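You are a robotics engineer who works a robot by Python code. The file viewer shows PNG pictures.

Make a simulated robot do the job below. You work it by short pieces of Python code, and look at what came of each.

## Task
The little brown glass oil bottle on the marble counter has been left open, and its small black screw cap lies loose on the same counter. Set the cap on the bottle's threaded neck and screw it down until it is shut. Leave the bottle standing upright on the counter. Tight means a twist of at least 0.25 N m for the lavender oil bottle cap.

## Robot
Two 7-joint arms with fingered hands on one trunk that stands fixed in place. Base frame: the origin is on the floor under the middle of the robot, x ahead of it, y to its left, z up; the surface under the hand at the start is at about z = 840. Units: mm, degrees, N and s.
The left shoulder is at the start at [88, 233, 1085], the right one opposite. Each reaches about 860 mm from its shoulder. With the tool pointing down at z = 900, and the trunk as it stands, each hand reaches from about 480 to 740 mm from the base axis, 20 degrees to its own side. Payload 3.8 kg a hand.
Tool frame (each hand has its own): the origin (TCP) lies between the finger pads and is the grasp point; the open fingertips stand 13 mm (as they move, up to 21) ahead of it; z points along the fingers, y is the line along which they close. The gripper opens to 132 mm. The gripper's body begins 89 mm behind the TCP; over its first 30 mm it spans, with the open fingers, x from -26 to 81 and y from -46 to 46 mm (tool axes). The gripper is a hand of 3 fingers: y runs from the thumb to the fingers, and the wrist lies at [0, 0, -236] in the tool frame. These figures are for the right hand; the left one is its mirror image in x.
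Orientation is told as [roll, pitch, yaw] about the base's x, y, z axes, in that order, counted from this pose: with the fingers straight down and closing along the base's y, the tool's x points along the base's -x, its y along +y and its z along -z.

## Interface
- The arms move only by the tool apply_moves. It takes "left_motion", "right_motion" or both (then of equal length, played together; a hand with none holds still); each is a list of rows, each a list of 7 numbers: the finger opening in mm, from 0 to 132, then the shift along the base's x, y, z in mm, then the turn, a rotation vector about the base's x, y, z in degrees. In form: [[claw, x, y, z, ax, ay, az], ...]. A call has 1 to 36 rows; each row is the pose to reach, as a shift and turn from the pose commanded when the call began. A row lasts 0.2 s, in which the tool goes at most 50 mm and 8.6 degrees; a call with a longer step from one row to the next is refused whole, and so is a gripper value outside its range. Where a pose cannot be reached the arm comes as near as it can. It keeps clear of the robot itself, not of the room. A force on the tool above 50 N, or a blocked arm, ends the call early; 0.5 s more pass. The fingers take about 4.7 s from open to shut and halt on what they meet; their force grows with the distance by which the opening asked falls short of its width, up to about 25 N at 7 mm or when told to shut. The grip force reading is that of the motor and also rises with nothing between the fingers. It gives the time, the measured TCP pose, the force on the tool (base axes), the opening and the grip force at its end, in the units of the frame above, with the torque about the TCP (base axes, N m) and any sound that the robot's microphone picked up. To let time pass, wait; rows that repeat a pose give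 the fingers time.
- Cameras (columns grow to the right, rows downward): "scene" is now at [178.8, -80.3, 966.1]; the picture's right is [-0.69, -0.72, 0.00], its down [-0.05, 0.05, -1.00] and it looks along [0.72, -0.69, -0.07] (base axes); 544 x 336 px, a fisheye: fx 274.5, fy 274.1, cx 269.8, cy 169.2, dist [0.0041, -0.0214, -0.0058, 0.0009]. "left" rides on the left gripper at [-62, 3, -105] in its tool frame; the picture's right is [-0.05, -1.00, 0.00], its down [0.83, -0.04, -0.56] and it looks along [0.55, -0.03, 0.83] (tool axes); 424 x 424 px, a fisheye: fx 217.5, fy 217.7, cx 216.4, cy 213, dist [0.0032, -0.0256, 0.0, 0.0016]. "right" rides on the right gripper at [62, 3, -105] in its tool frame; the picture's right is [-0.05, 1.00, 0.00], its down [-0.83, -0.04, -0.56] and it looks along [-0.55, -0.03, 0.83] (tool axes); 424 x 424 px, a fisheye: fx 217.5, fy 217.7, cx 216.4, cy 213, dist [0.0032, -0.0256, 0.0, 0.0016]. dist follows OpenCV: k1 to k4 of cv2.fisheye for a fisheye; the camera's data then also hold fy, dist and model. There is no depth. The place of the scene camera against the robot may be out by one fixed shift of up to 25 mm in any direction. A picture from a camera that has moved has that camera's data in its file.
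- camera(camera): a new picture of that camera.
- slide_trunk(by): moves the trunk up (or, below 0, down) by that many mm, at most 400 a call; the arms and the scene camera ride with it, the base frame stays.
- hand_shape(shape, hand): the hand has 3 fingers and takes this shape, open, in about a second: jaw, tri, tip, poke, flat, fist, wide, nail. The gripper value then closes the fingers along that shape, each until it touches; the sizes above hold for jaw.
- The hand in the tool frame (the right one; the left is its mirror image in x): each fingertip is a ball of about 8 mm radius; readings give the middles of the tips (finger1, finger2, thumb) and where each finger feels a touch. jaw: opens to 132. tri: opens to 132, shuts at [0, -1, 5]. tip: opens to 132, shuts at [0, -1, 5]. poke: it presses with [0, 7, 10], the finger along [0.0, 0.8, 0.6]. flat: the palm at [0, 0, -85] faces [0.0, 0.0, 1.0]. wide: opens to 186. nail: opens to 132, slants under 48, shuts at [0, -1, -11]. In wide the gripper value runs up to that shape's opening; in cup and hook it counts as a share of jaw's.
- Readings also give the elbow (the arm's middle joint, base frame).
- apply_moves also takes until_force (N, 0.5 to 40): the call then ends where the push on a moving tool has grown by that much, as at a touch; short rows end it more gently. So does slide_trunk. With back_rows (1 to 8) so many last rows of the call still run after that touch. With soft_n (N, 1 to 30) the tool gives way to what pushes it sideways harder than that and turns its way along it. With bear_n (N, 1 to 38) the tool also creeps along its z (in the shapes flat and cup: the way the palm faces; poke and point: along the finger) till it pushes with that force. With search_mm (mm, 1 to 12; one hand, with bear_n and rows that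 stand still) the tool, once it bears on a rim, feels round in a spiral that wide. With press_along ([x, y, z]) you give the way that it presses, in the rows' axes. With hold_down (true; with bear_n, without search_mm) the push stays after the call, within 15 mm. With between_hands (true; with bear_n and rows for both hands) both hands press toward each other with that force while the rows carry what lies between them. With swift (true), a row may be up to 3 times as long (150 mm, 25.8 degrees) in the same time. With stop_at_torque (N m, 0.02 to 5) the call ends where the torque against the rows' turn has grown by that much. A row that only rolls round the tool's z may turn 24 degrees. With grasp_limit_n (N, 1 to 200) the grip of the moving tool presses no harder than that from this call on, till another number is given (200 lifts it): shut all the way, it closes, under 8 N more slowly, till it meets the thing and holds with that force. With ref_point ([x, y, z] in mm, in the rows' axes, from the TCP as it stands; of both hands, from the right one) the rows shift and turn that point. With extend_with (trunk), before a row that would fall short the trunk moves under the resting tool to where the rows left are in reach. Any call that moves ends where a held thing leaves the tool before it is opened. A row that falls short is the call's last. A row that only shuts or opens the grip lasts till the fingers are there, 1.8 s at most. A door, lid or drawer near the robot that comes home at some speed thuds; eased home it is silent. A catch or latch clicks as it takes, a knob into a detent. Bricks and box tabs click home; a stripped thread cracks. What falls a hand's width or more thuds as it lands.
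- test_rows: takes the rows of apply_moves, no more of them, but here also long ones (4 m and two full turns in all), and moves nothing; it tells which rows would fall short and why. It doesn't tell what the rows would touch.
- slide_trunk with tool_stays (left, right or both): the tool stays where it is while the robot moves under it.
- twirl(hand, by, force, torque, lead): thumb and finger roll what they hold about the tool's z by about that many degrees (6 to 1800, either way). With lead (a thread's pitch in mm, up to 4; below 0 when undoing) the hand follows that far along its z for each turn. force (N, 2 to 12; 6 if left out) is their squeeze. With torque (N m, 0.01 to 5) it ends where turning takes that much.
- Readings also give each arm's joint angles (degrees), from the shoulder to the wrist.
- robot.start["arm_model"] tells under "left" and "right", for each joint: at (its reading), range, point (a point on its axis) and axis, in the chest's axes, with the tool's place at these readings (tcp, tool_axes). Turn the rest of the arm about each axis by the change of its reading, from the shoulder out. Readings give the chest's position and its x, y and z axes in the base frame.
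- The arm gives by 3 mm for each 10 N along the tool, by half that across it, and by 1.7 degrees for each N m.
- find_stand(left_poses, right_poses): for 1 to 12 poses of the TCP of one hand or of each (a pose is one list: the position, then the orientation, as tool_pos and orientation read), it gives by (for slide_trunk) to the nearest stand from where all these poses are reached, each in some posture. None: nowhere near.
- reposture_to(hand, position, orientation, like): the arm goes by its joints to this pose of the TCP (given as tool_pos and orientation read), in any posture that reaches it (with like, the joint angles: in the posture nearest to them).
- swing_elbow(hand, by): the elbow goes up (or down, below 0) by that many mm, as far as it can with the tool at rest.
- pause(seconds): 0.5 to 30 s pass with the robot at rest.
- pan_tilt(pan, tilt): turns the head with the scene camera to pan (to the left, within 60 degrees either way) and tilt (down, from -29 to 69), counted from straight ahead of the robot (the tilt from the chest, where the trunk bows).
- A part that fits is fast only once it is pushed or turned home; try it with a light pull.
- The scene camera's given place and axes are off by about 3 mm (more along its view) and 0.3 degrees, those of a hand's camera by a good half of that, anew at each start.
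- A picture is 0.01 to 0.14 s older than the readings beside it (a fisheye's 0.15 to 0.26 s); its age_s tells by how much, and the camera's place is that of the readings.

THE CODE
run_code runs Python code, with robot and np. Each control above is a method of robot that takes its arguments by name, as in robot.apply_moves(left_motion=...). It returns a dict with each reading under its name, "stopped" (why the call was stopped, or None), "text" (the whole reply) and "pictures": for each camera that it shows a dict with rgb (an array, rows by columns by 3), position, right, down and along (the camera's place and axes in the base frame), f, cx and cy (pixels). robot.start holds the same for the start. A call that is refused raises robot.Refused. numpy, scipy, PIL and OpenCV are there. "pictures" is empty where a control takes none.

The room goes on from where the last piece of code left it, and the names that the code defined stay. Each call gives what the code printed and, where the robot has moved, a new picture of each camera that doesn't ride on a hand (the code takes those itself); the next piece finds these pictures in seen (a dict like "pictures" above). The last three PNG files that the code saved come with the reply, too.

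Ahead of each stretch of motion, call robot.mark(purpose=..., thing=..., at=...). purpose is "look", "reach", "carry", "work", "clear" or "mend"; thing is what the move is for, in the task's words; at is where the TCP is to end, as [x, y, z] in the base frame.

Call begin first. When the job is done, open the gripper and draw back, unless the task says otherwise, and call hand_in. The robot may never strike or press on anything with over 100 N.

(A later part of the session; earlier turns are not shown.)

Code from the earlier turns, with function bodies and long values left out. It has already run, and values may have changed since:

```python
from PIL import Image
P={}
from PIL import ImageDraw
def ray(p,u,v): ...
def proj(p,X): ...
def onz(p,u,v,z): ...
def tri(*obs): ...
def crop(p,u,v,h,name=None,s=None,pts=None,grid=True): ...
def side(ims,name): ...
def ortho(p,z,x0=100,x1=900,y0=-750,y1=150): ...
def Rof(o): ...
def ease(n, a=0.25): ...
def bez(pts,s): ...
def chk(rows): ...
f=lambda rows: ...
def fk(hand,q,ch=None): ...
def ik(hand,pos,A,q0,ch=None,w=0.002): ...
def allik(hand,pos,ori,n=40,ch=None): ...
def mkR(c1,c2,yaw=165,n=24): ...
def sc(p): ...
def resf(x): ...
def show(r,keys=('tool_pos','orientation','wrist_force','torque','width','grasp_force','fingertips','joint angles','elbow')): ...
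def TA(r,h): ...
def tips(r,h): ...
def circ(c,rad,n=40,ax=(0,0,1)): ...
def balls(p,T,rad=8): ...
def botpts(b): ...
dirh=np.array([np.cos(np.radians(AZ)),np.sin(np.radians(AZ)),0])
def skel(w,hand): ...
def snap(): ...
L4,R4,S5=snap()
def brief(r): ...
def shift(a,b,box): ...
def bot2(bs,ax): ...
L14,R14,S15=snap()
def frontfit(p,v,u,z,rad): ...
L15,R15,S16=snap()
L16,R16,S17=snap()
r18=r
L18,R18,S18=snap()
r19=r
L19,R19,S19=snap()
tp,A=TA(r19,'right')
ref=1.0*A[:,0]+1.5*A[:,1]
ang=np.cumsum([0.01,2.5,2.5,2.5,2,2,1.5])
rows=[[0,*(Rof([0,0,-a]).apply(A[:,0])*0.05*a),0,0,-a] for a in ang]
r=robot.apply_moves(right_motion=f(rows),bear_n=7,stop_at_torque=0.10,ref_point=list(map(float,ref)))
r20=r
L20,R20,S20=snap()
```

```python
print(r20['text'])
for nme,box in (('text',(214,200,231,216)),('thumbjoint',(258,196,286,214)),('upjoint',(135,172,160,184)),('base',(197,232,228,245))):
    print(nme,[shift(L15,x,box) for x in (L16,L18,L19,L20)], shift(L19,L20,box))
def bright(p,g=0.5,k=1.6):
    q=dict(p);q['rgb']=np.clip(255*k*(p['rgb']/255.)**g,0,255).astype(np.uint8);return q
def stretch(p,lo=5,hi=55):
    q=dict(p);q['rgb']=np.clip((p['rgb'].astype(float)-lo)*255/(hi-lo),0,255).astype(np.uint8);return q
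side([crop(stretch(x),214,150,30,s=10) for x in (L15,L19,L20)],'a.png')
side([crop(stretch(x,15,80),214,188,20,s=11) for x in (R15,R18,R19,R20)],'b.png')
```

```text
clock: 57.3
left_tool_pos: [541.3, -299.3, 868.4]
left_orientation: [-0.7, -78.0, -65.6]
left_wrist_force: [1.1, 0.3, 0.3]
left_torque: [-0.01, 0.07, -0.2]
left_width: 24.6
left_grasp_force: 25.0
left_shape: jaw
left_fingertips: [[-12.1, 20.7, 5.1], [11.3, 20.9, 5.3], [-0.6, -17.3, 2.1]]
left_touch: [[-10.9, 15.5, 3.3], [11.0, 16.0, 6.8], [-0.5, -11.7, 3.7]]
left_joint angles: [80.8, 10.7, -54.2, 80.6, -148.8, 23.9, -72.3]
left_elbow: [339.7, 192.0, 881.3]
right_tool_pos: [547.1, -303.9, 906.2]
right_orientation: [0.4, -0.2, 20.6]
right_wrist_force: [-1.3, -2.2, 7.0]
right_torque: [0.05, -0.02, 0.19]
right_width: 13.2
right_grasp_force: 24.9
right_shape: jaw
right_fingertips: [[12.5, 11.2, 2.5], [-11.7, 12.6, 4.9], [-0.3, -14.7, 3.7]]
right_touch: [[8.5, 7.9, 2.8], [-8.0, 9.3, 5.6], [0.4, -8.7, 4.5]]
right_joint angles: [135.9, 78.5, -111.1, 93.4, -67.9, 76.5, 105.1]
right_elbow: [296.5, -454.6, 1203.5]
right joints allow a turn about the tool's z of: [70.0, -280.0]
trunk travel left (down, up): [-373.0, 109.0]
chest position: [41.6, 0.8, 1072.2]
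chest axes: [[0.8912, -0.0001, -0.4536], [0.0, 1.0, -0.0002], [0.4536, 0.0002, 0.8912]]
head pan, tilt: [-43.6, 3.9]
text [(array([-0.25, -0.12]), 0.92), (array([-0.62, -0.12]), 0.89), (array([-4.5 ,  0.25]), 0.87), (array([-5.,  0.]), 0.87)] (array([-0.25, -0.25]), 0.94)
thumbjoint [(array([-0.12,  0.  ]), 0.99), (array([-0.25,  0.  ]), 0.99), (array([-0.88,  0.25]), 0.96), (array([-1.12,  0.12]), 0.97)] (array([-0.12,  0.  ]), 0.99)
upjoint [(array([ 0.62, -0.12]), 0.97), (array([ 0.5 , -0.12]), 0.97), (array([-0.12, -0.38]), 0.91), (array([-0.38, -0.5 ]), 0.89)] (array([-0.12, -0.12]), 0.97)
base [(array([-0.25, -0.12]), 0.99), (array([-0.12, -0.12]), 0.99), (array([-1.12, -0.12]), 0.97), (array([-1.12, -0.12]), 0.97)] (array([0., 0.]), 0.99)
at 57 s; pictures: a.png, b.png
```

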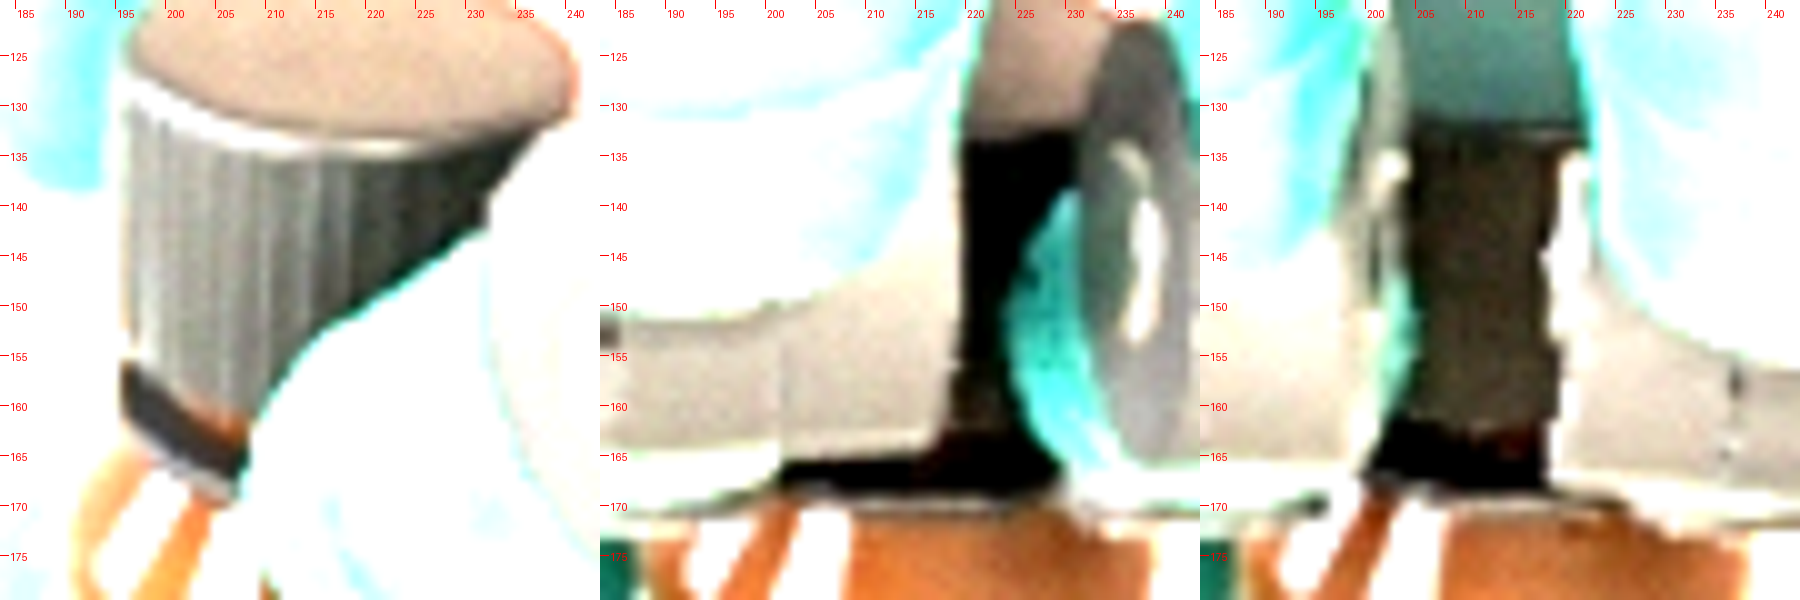

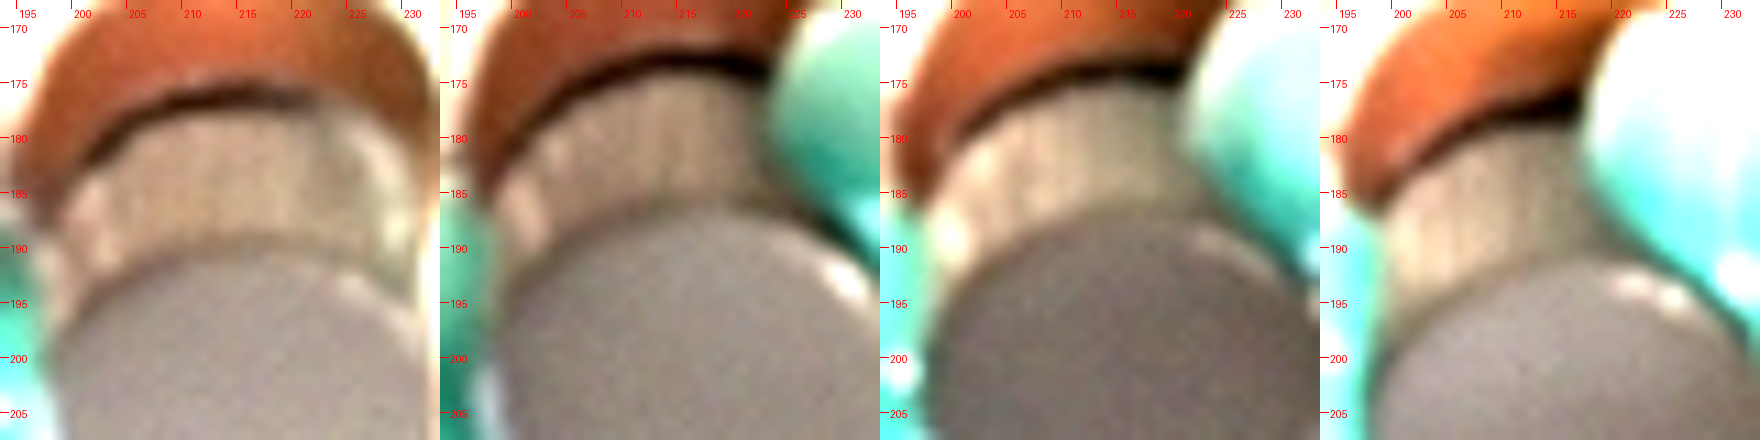

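```python
for i in range(2):
    r=robot.pause(seconds=0.5);print(r['clock'],r['left_torque'],r['right_torque'],r['right_mean force'],r['right_grasp_force'],r['right_fingertips'],r['left_orientation'])
r21=r
```

```text
57.8 [-0.01, 0.05, -0.19] [-0.03, 0.01, 0.2] [-1.28, -0.56, 6.97] 25.2 [[12.5, 11.2, 2.5], [-11.7, 12.6, 4.9], [-0.3, -14.7, 3.7]] [-0.6, -78.0, -65.7]
58.3 [0.02, 0.03, -0.21] [0.01, -0.02, 0.21] [-1.26, -0.39, 7.15] 24.8 [[12.5, 11.2, 2.5], [-11.7, 12.6, 4.9], [-0.3, -14.7, 3.7]] [-0.6, -78.0, -65.7]
at 58 s; pictures: scene
```

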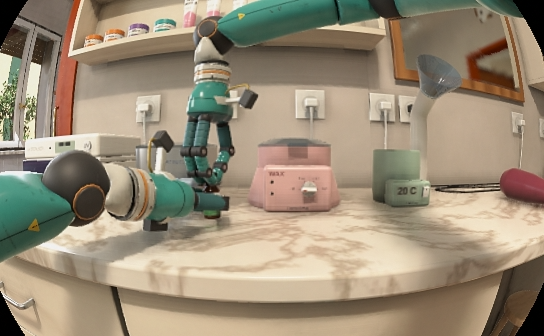

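```python
tp,A=TA(r21,'right')
robot.mark(purpose='clear',thing='black screw cap',at=[520,-310,1030])
D=np.array([-27,-6,124.])
rr=[[19,0,0,1.5,0,0,0],[25,0,0,2,0,0,0],[31,0,0,2,0,0,0],[37,0,0,2.5,0,0,0]]+[[min(60,43+6*i),*bez([[0,0,2.5],[0,0,75],D],s),0,0,0] for i,s in enumerate(ease(9,0.35))]
rl=[[0,0,0,0,0,0,0]]*7+[[w,0,0,0,0,0,0] for w in (31,37,43,49,55,60)]
print(chk(rr),robot.test_rows(left_motion=f(rl),right_motion=f(rr))['text'].split('\n')[0])
r=robot.apply_moves(left_motion=f(rl),right_motion=f(rr));brief(r);r22=r
L22,R22,S22=snap()
crop(L22,212,180,80,'a.png',s=6);crop(R22,220,165,50,'b.png',s=6);crop(S22,205,190,40,'c.png',s=10)
```

```text
(np.float64(22.33150209235472), np.float64(0.0)) every row is in reach
clock: 62.3
left_tool_pos: [541.5, -299.6, 868.2]
left_orientation: [-0.5, -78.1, -65.7]
left_wrist_force: [-0.1, 0.5, -0.1]
left_torque: [-0.01, 0.01, 0.0]
left_width: 59.4
left_grasp_force: 0.0
left_fingertips: [[-12.0, 38.2, 4.7], [11.8, 38.3, 4.8], [0.2, -39.4, 4.5]]
right_tool_pos: [521.2, -311.1, 1029.8]
right_orientation: [0.4, -0.2, 20.3]
right_wrist_force: [-0.3, 0.5, 0.5]
right_torque: [0.02, 0.01, 0.02]
right_width: 58.7
right_grasp_force: 0.0
right_fingertips: [[12.3, 37.2, 4.5], [-12.2, 37.9, 5.2], [1.1, -39.2, 3.9]]
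right_joint angles: [148.1, 82.3, -107.2, 91.2, -63.3, 93.0, 104.7]
right joints allow a turn about the tool's z of: [70.0, -280.0]
at 62 s; pictures: scene, a.png, b.png, c.png
```

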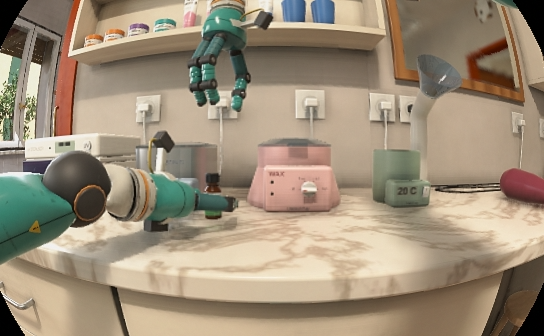

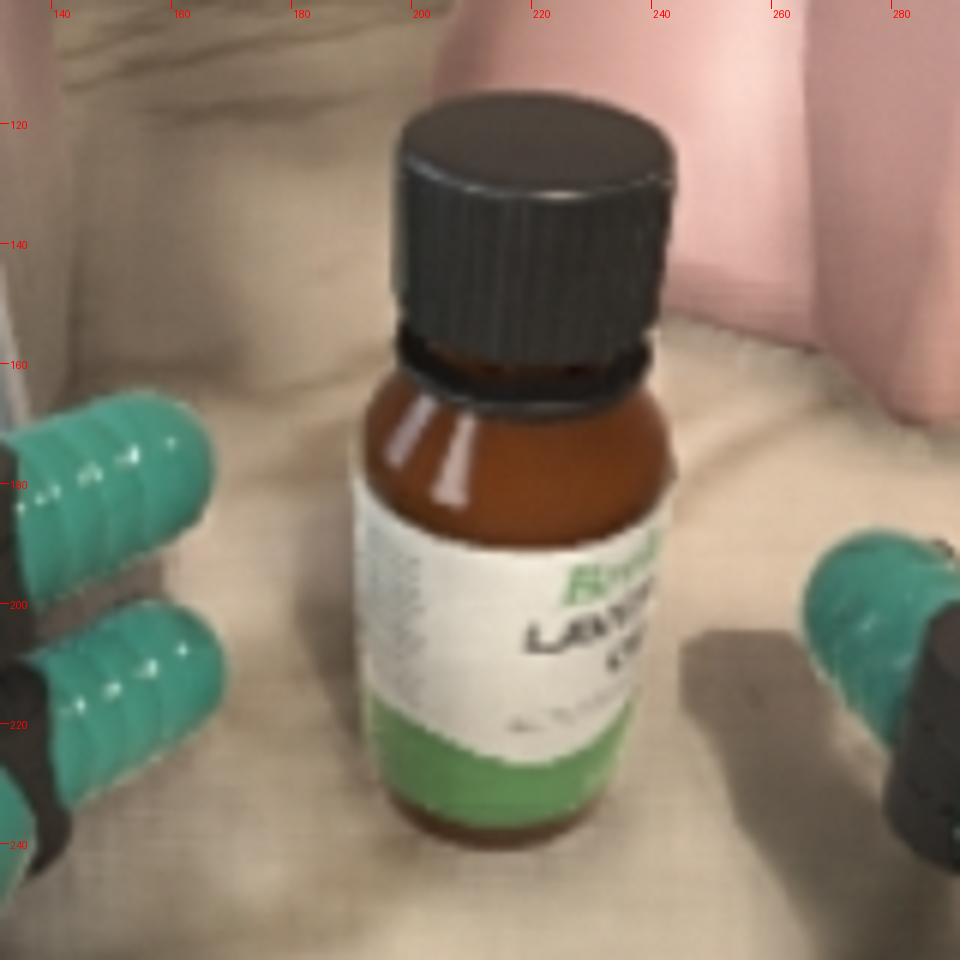

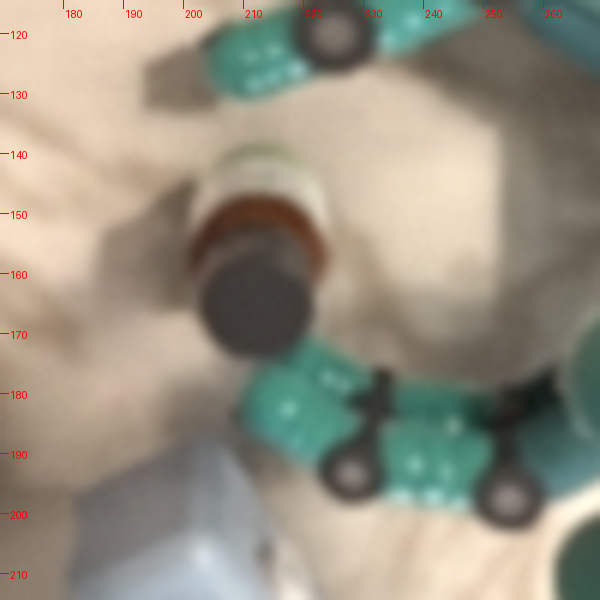

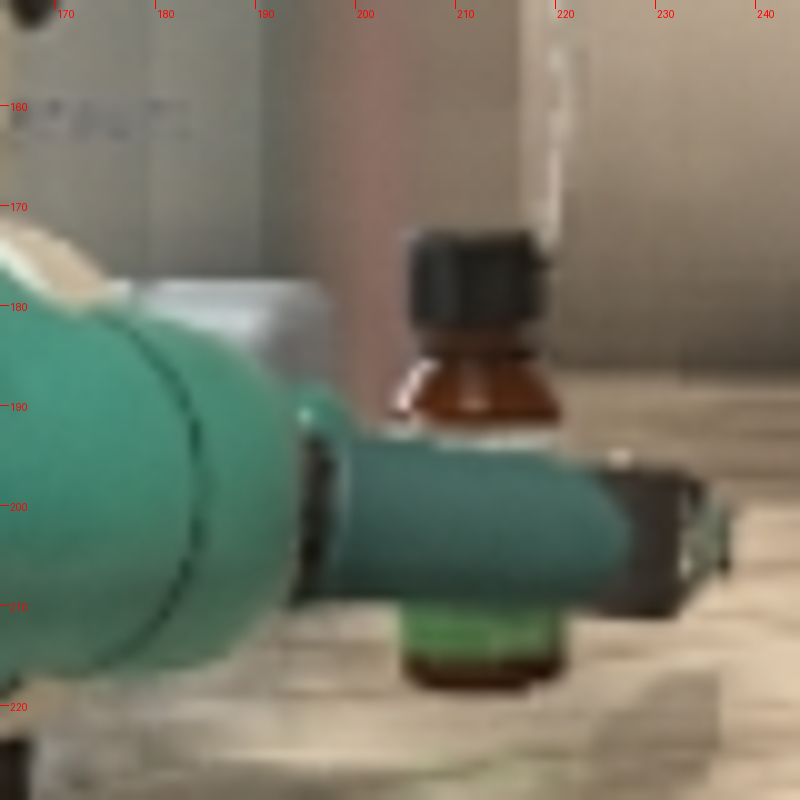

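```python
from scipy.ndimage import map_coordinates
def profile(p,b,rad,zs):
    h=p['position']-b;a0=np.arctan2(h[1],h[0]);out=[]
    for z in zs:
        a=a0+np.linspace(-.3,.3,13)
        X=np.stack([b[0]+rad*np.cos(a),b[1]+rad*np.sin(a),np.full(13,840+z)],1);uv=proj(p,X)
        out.append([map_coordinates(p['rgb'][...,c].astype(float),[uv[:,1],uv[:,0]],order=1).mean() for c in range(3)])
    return np.array(out)
ims=[]
for p_,uv,capd in ((L4,(216.5,194.7),0),(L14,(211.5,188.3),1),(L22,(216,190.6),1)):
    b=frontfit(p_,uv[1],uv[0],881.3,14.5);b[2]=840
    pts=[circ(b+[0,0,41.3],14.7),circ(b+[0,0,52.3],11),circ(b+[0,0,0.3],13.3)]
    pts+= [circ(b+[0,0,72],10.4),circ(b+[0,0,57.3],11)] if capd else [circ(b+[0,0,69],8.2)]
    ims.append(crop(p_,217,153,42,s=8,pts=np.vstack(pts)));print(b)
side(ims,'a.png')
side([crop(P['scene'],211,197,29,s=12),crop(S22,212,197,29,s=12)],'b.png')
```

```text
[ 539.93 -301.25  840.  ]
[ 545.3  -306.21  840.  ]
[ 544.07 -306.6   840.  ]
at 62 s; pictures: b.png
```

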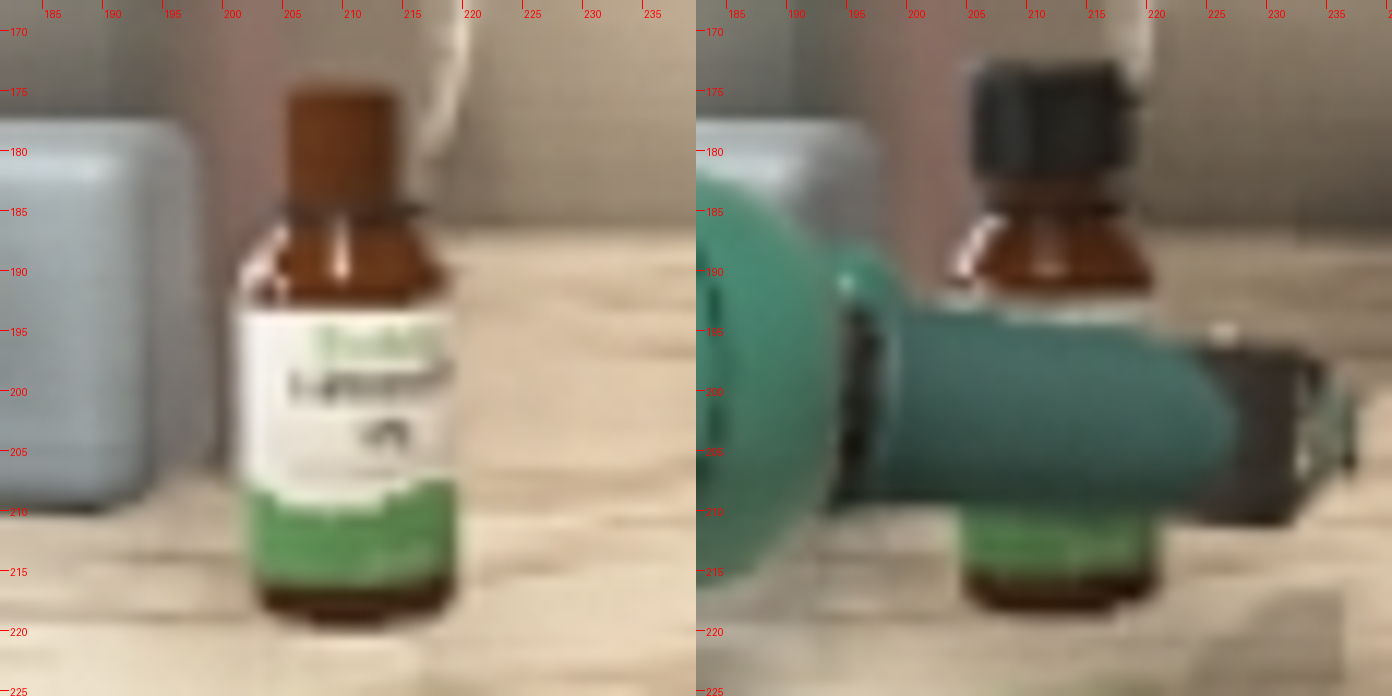

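View /workdir/runs/start0/a.png

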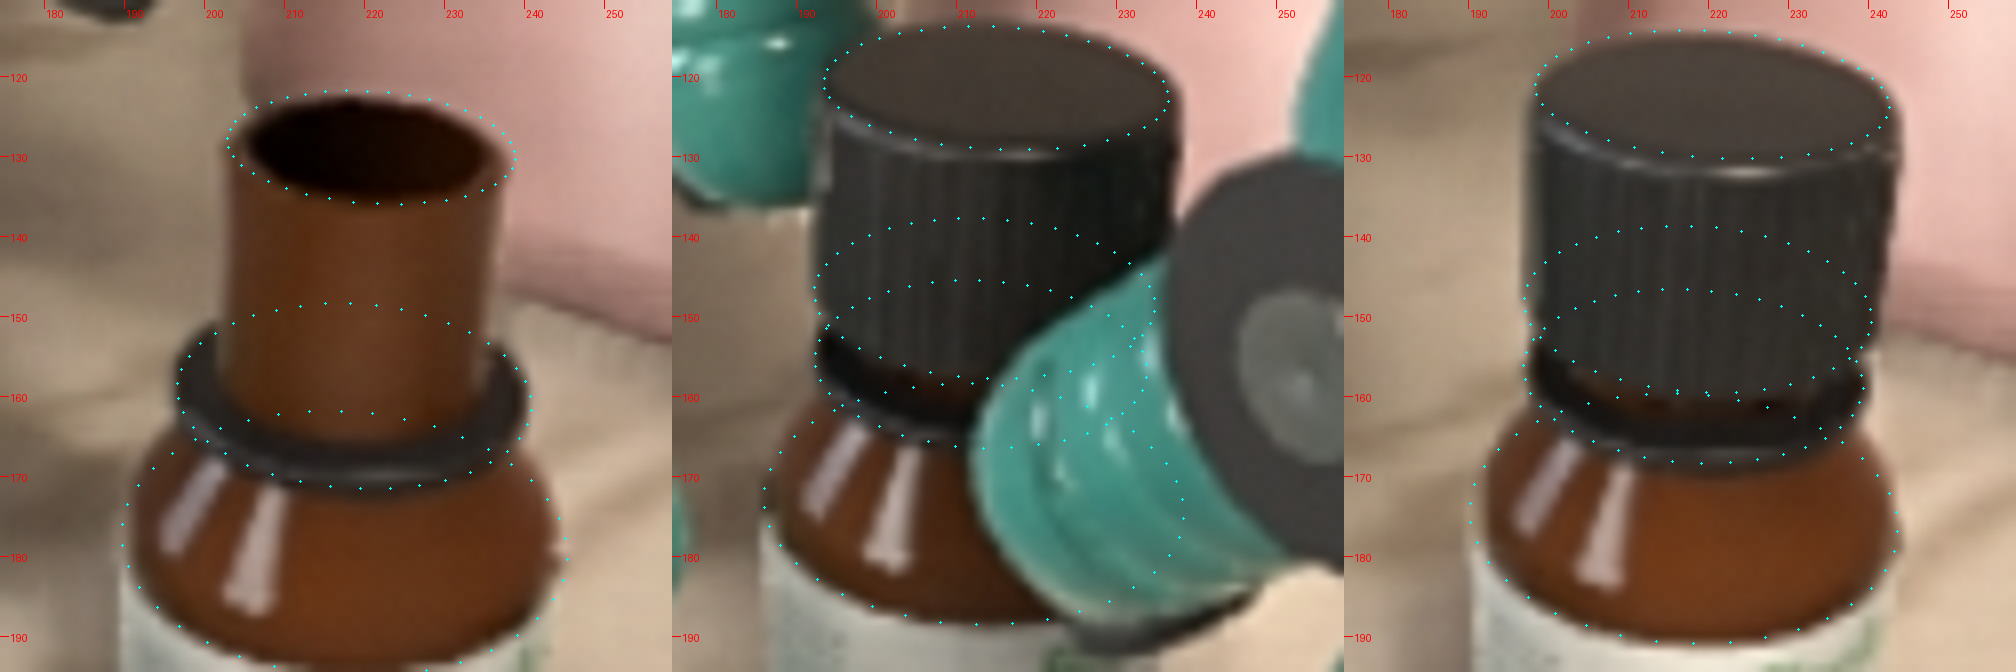

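```python
def unwrap(p,b,rad,zs,angs):
    h=p['position']-b;a0=np.arctan2(h[1],h[0])
    Z,Aa=np.meshgrid(zs,np.radians(angs)+a0,indexing='ij')
    X=np.stack([b[0]+rad*np.cos(Aa),b[1]+rad*np.sin(Aa),840+Z],-1).reshape(-1,3);uv=proj(p,X)
    return np.stack([map_coordinates(p['rgb'][...,c].astype(float),[uv[:,1],uv[:,0]],order=3) for c in range(3)],-1).reshape(len(zs),len(angs),3)
zs=np.arange(75,47,-0.05);angs=np.arange(-70,70,0.4)
U={}
for nme,p_,uv in (('L14',L14,(211.5,188.3)),('L15',L15,(214.5,193.4)),('L19',L19,(213.5,193)),('L20',L20,(213.2,192.7)),('L22',L22,(216,190.6))):
    b=frontfit(p_,uv[1],uv[0],881.3,14.5);b[2]=840
    U[nme]=unwrap(p_,b,10.9,zs,angs)
ims=[]
for k_,u in U.items():
    im=Image.fromarray(np.clip(u*3,0,255).astype(np.uint8));d=ImageDraw.Draw(im)
    for z in range(48,75,2): y=(75-z)/0.05;d.line([0,y,10,y],fill='red');d.text((12,y-5),str(z),fill='red')
    ims.append(im)
side(ims,'u.png')
for lo,hi in ((-55,-35),(-35,-15),(-15,5)):
  print(lo,hi)
  for k_ in ('L14','L15','L20','L22'):
    u=U[k_][:,(angs>lo)&(angs<hi)].mean(1);g=u[:,1]+u[:,2];rb=u[:,0]-u[:,2]
    def pk(sig,z0,z1):
        m=(zs>z0)&(zs<z1);s=sig[m];w=np.maximum(s-(s.max()*0.6+s.min()*.4),0);return round(float((zs[m]*w).sum()/w.sum()),2)
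    a,b_,c,d_=pk(g,69.5,72.5),pk(-np.gradient(g),55.5,59),pk(g,51,54),pk(np.gradient(rb),49,53)
    print(' ',k_,'top hl',a,'cap bot',b_,'collar hl',c,'collar bot',d_,' | ',round(a-c,2),round(b_-c,2),round(b_-d_,2))
```

```text
-55 -35
  L14 top hl 71.84 cap bot 57.01 collar hl 51.24 collar bot 51.7  |  20.6 5.77 5.31
  L15 top hl 70.76 cap bot 56.12 collar hl 51.17 collar bot 51.25  |  19.59 4.95 4.87
  L20 top hl 71.6 cap bot 57.39 collar hl 51.86 collar bot 49.72  |  19.74 5.53 7.67
  L22 top hl 71.43 cap bot 56.37 collar hl 51.23 collar bot 51.73  |  20.2 5.14 4.64
-35 -15
  L14 top hl 71.67 cap bot 56.9 collar hl 51.32 collar bot 51.72  |  20.35 5.58 5.18
  L15 top hl 70.69 cap bot 55.72 collar hl 51.12 collar bot 51.27  |  19.57 4.6 4.45
  L20 top hl 72.3 cap bot 56.32 collar hl 51.16 collar bot 51.51  |  21.14 5.16 4.81
  L22 top hl 71.27 cap bot 56.28 collar hl 51.53 collar bot 51.42  |  19.74 4.75 4.86
-15 5
  L14 top hl 71.81 cap bot 57.13 collar hl 52.22 collar bot 51.31  |  19.59 4.91 5.82
  L15 top hl 70.97 cap bot 56.03 collar hl 53.74 collar bot 49.29  |  17.23 2.29 6.74
  L20 top hl 72.23 cap bot 56.45 collar hl 52.1 collar bot 51.54  |  20.13 4.35 4.91
  L22 top hl 71.35 cap bot 56.59 collar hl 52.53 collar bot 51.2  |  18.82 4.06 5.39
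at 62 s; pictures: u.png
```

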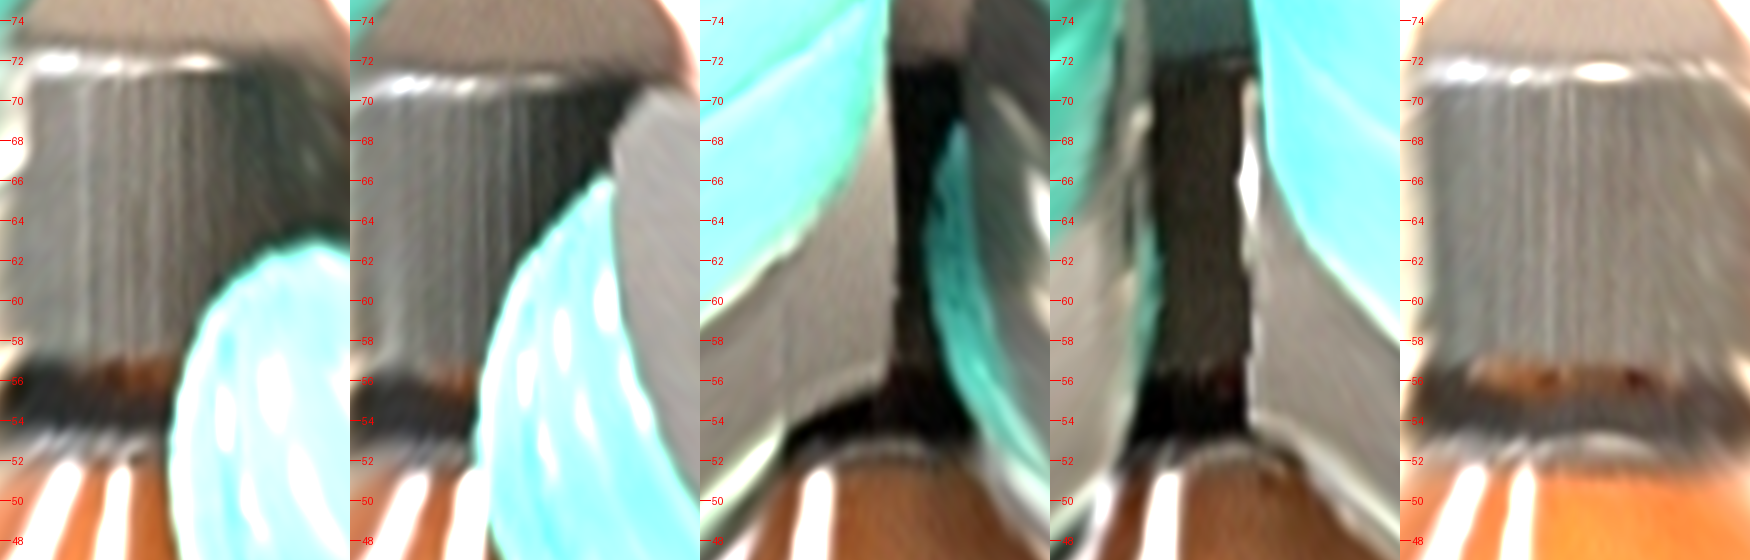

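```python
tp,A=TA(r22,'left')
D=-140*dirh+np.array([0,0,55.])
robot.mark(purpose='clear',thing='oil bottle',at=list(map(float,tp+D)))
rl=[[60,*bez([[0,0,0],-60*dirh+[0,0,10],D],s),0,0,0] for s in ease(9,0.35)]
t=robot.test_rows(left_motion=f(rl));print(t['text'].split('\n')[0])
if 'every row is in reach' in t['text']:
    r=robot.apply_moves(left_motion=f(rl));brief(r)
    L23,R23,S23=snap()
    crop(L23,212,150,140,'a.png',s=3,grid=False);side([crop(P['scene'],240,180,125,s=3,grid=False),crop(S23,240,180,125,s=3,grid=False)],'c.png')
```

```text
every row is in reach
clock: 64.4
left_tool_pos: [481.6, -171.4, 922.5]
left_orientation: [-0.7, -78.1, -65.5]
left_wrist_force: [-0.2, 0.7, -0.4]
left_torque: [0.0, 0.0, 0.0]
left_width: 59.4
left_grasp_force: 0.1
left_fingertips: [[-12.0, 38.2, 4.7], [11.8, 38.3, 4.8], [0.2, -39.4, 4.5]]
right_tool_pos: [521.4, -311.1, 1029.4]
right_orientation: [0.4, -0.1, 20.3]
right_wrist_force: [-0.2, -0.7, 0.8]
right_torque: [-0.04, 0.0, -0.01]
right_width: 58.7
right_grasp_force: 0.0
right_fingertips: [[12.3, 37.2, 4.5], [-12.2, 37.9, 5.2], [1.1, -39.2, 3.9]]
right_joint angles: [148.0, 82.2, -107.2, 91.2, -63.2, 93.0, 104.7]
at 64 s; pictures: scene, a.png, c.png
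```

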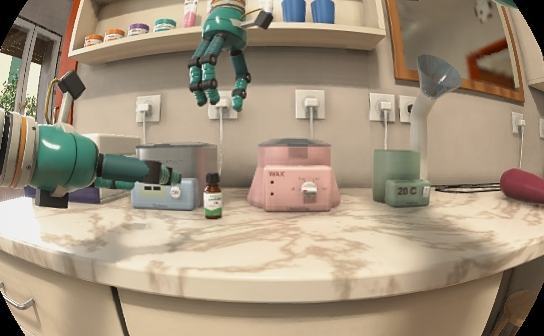

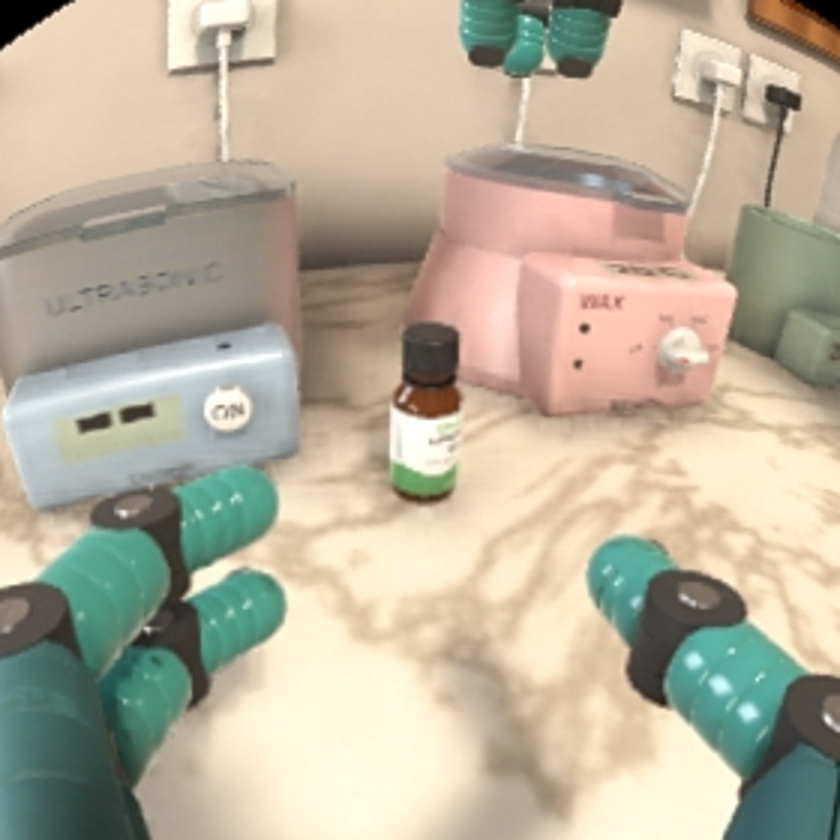

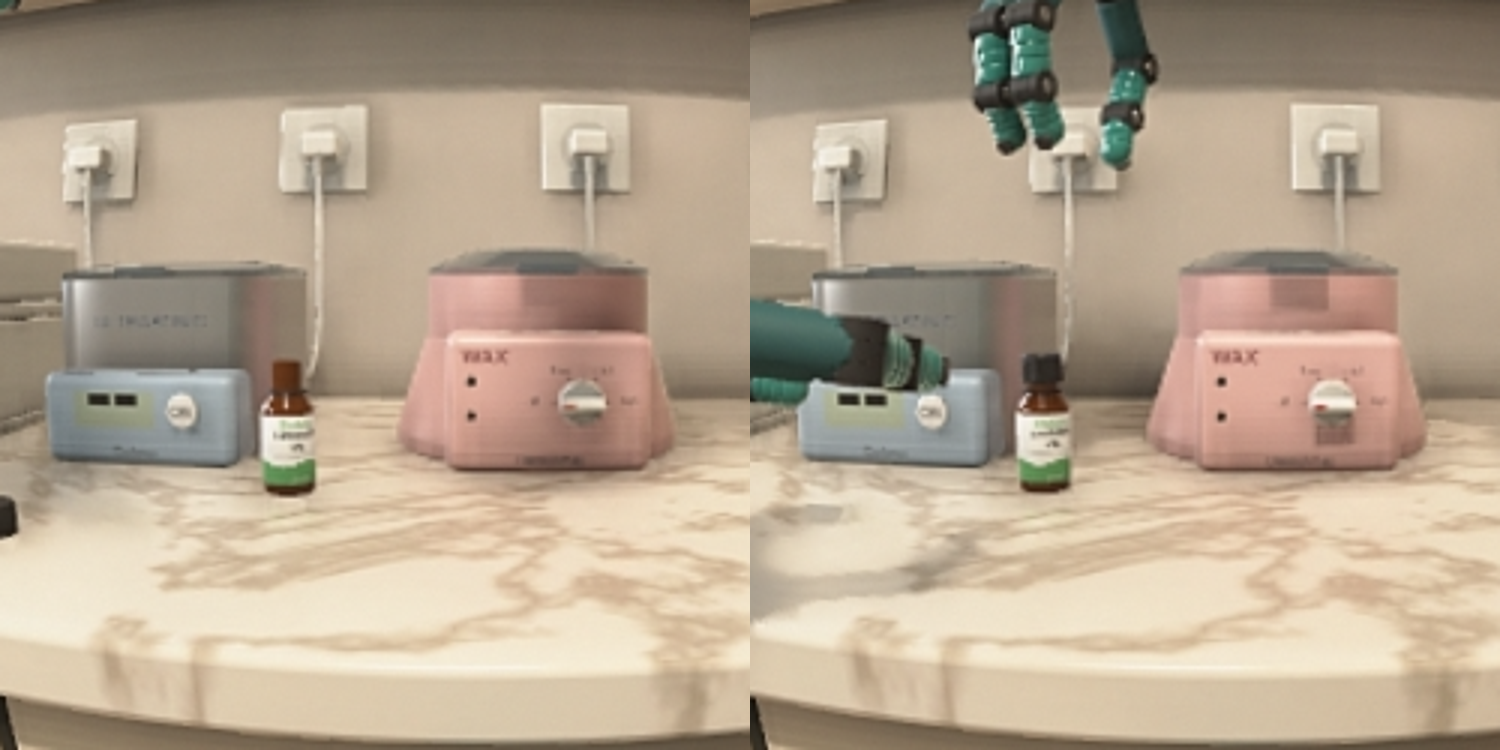

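Request:
hand_in()

```text
Handed in.
```

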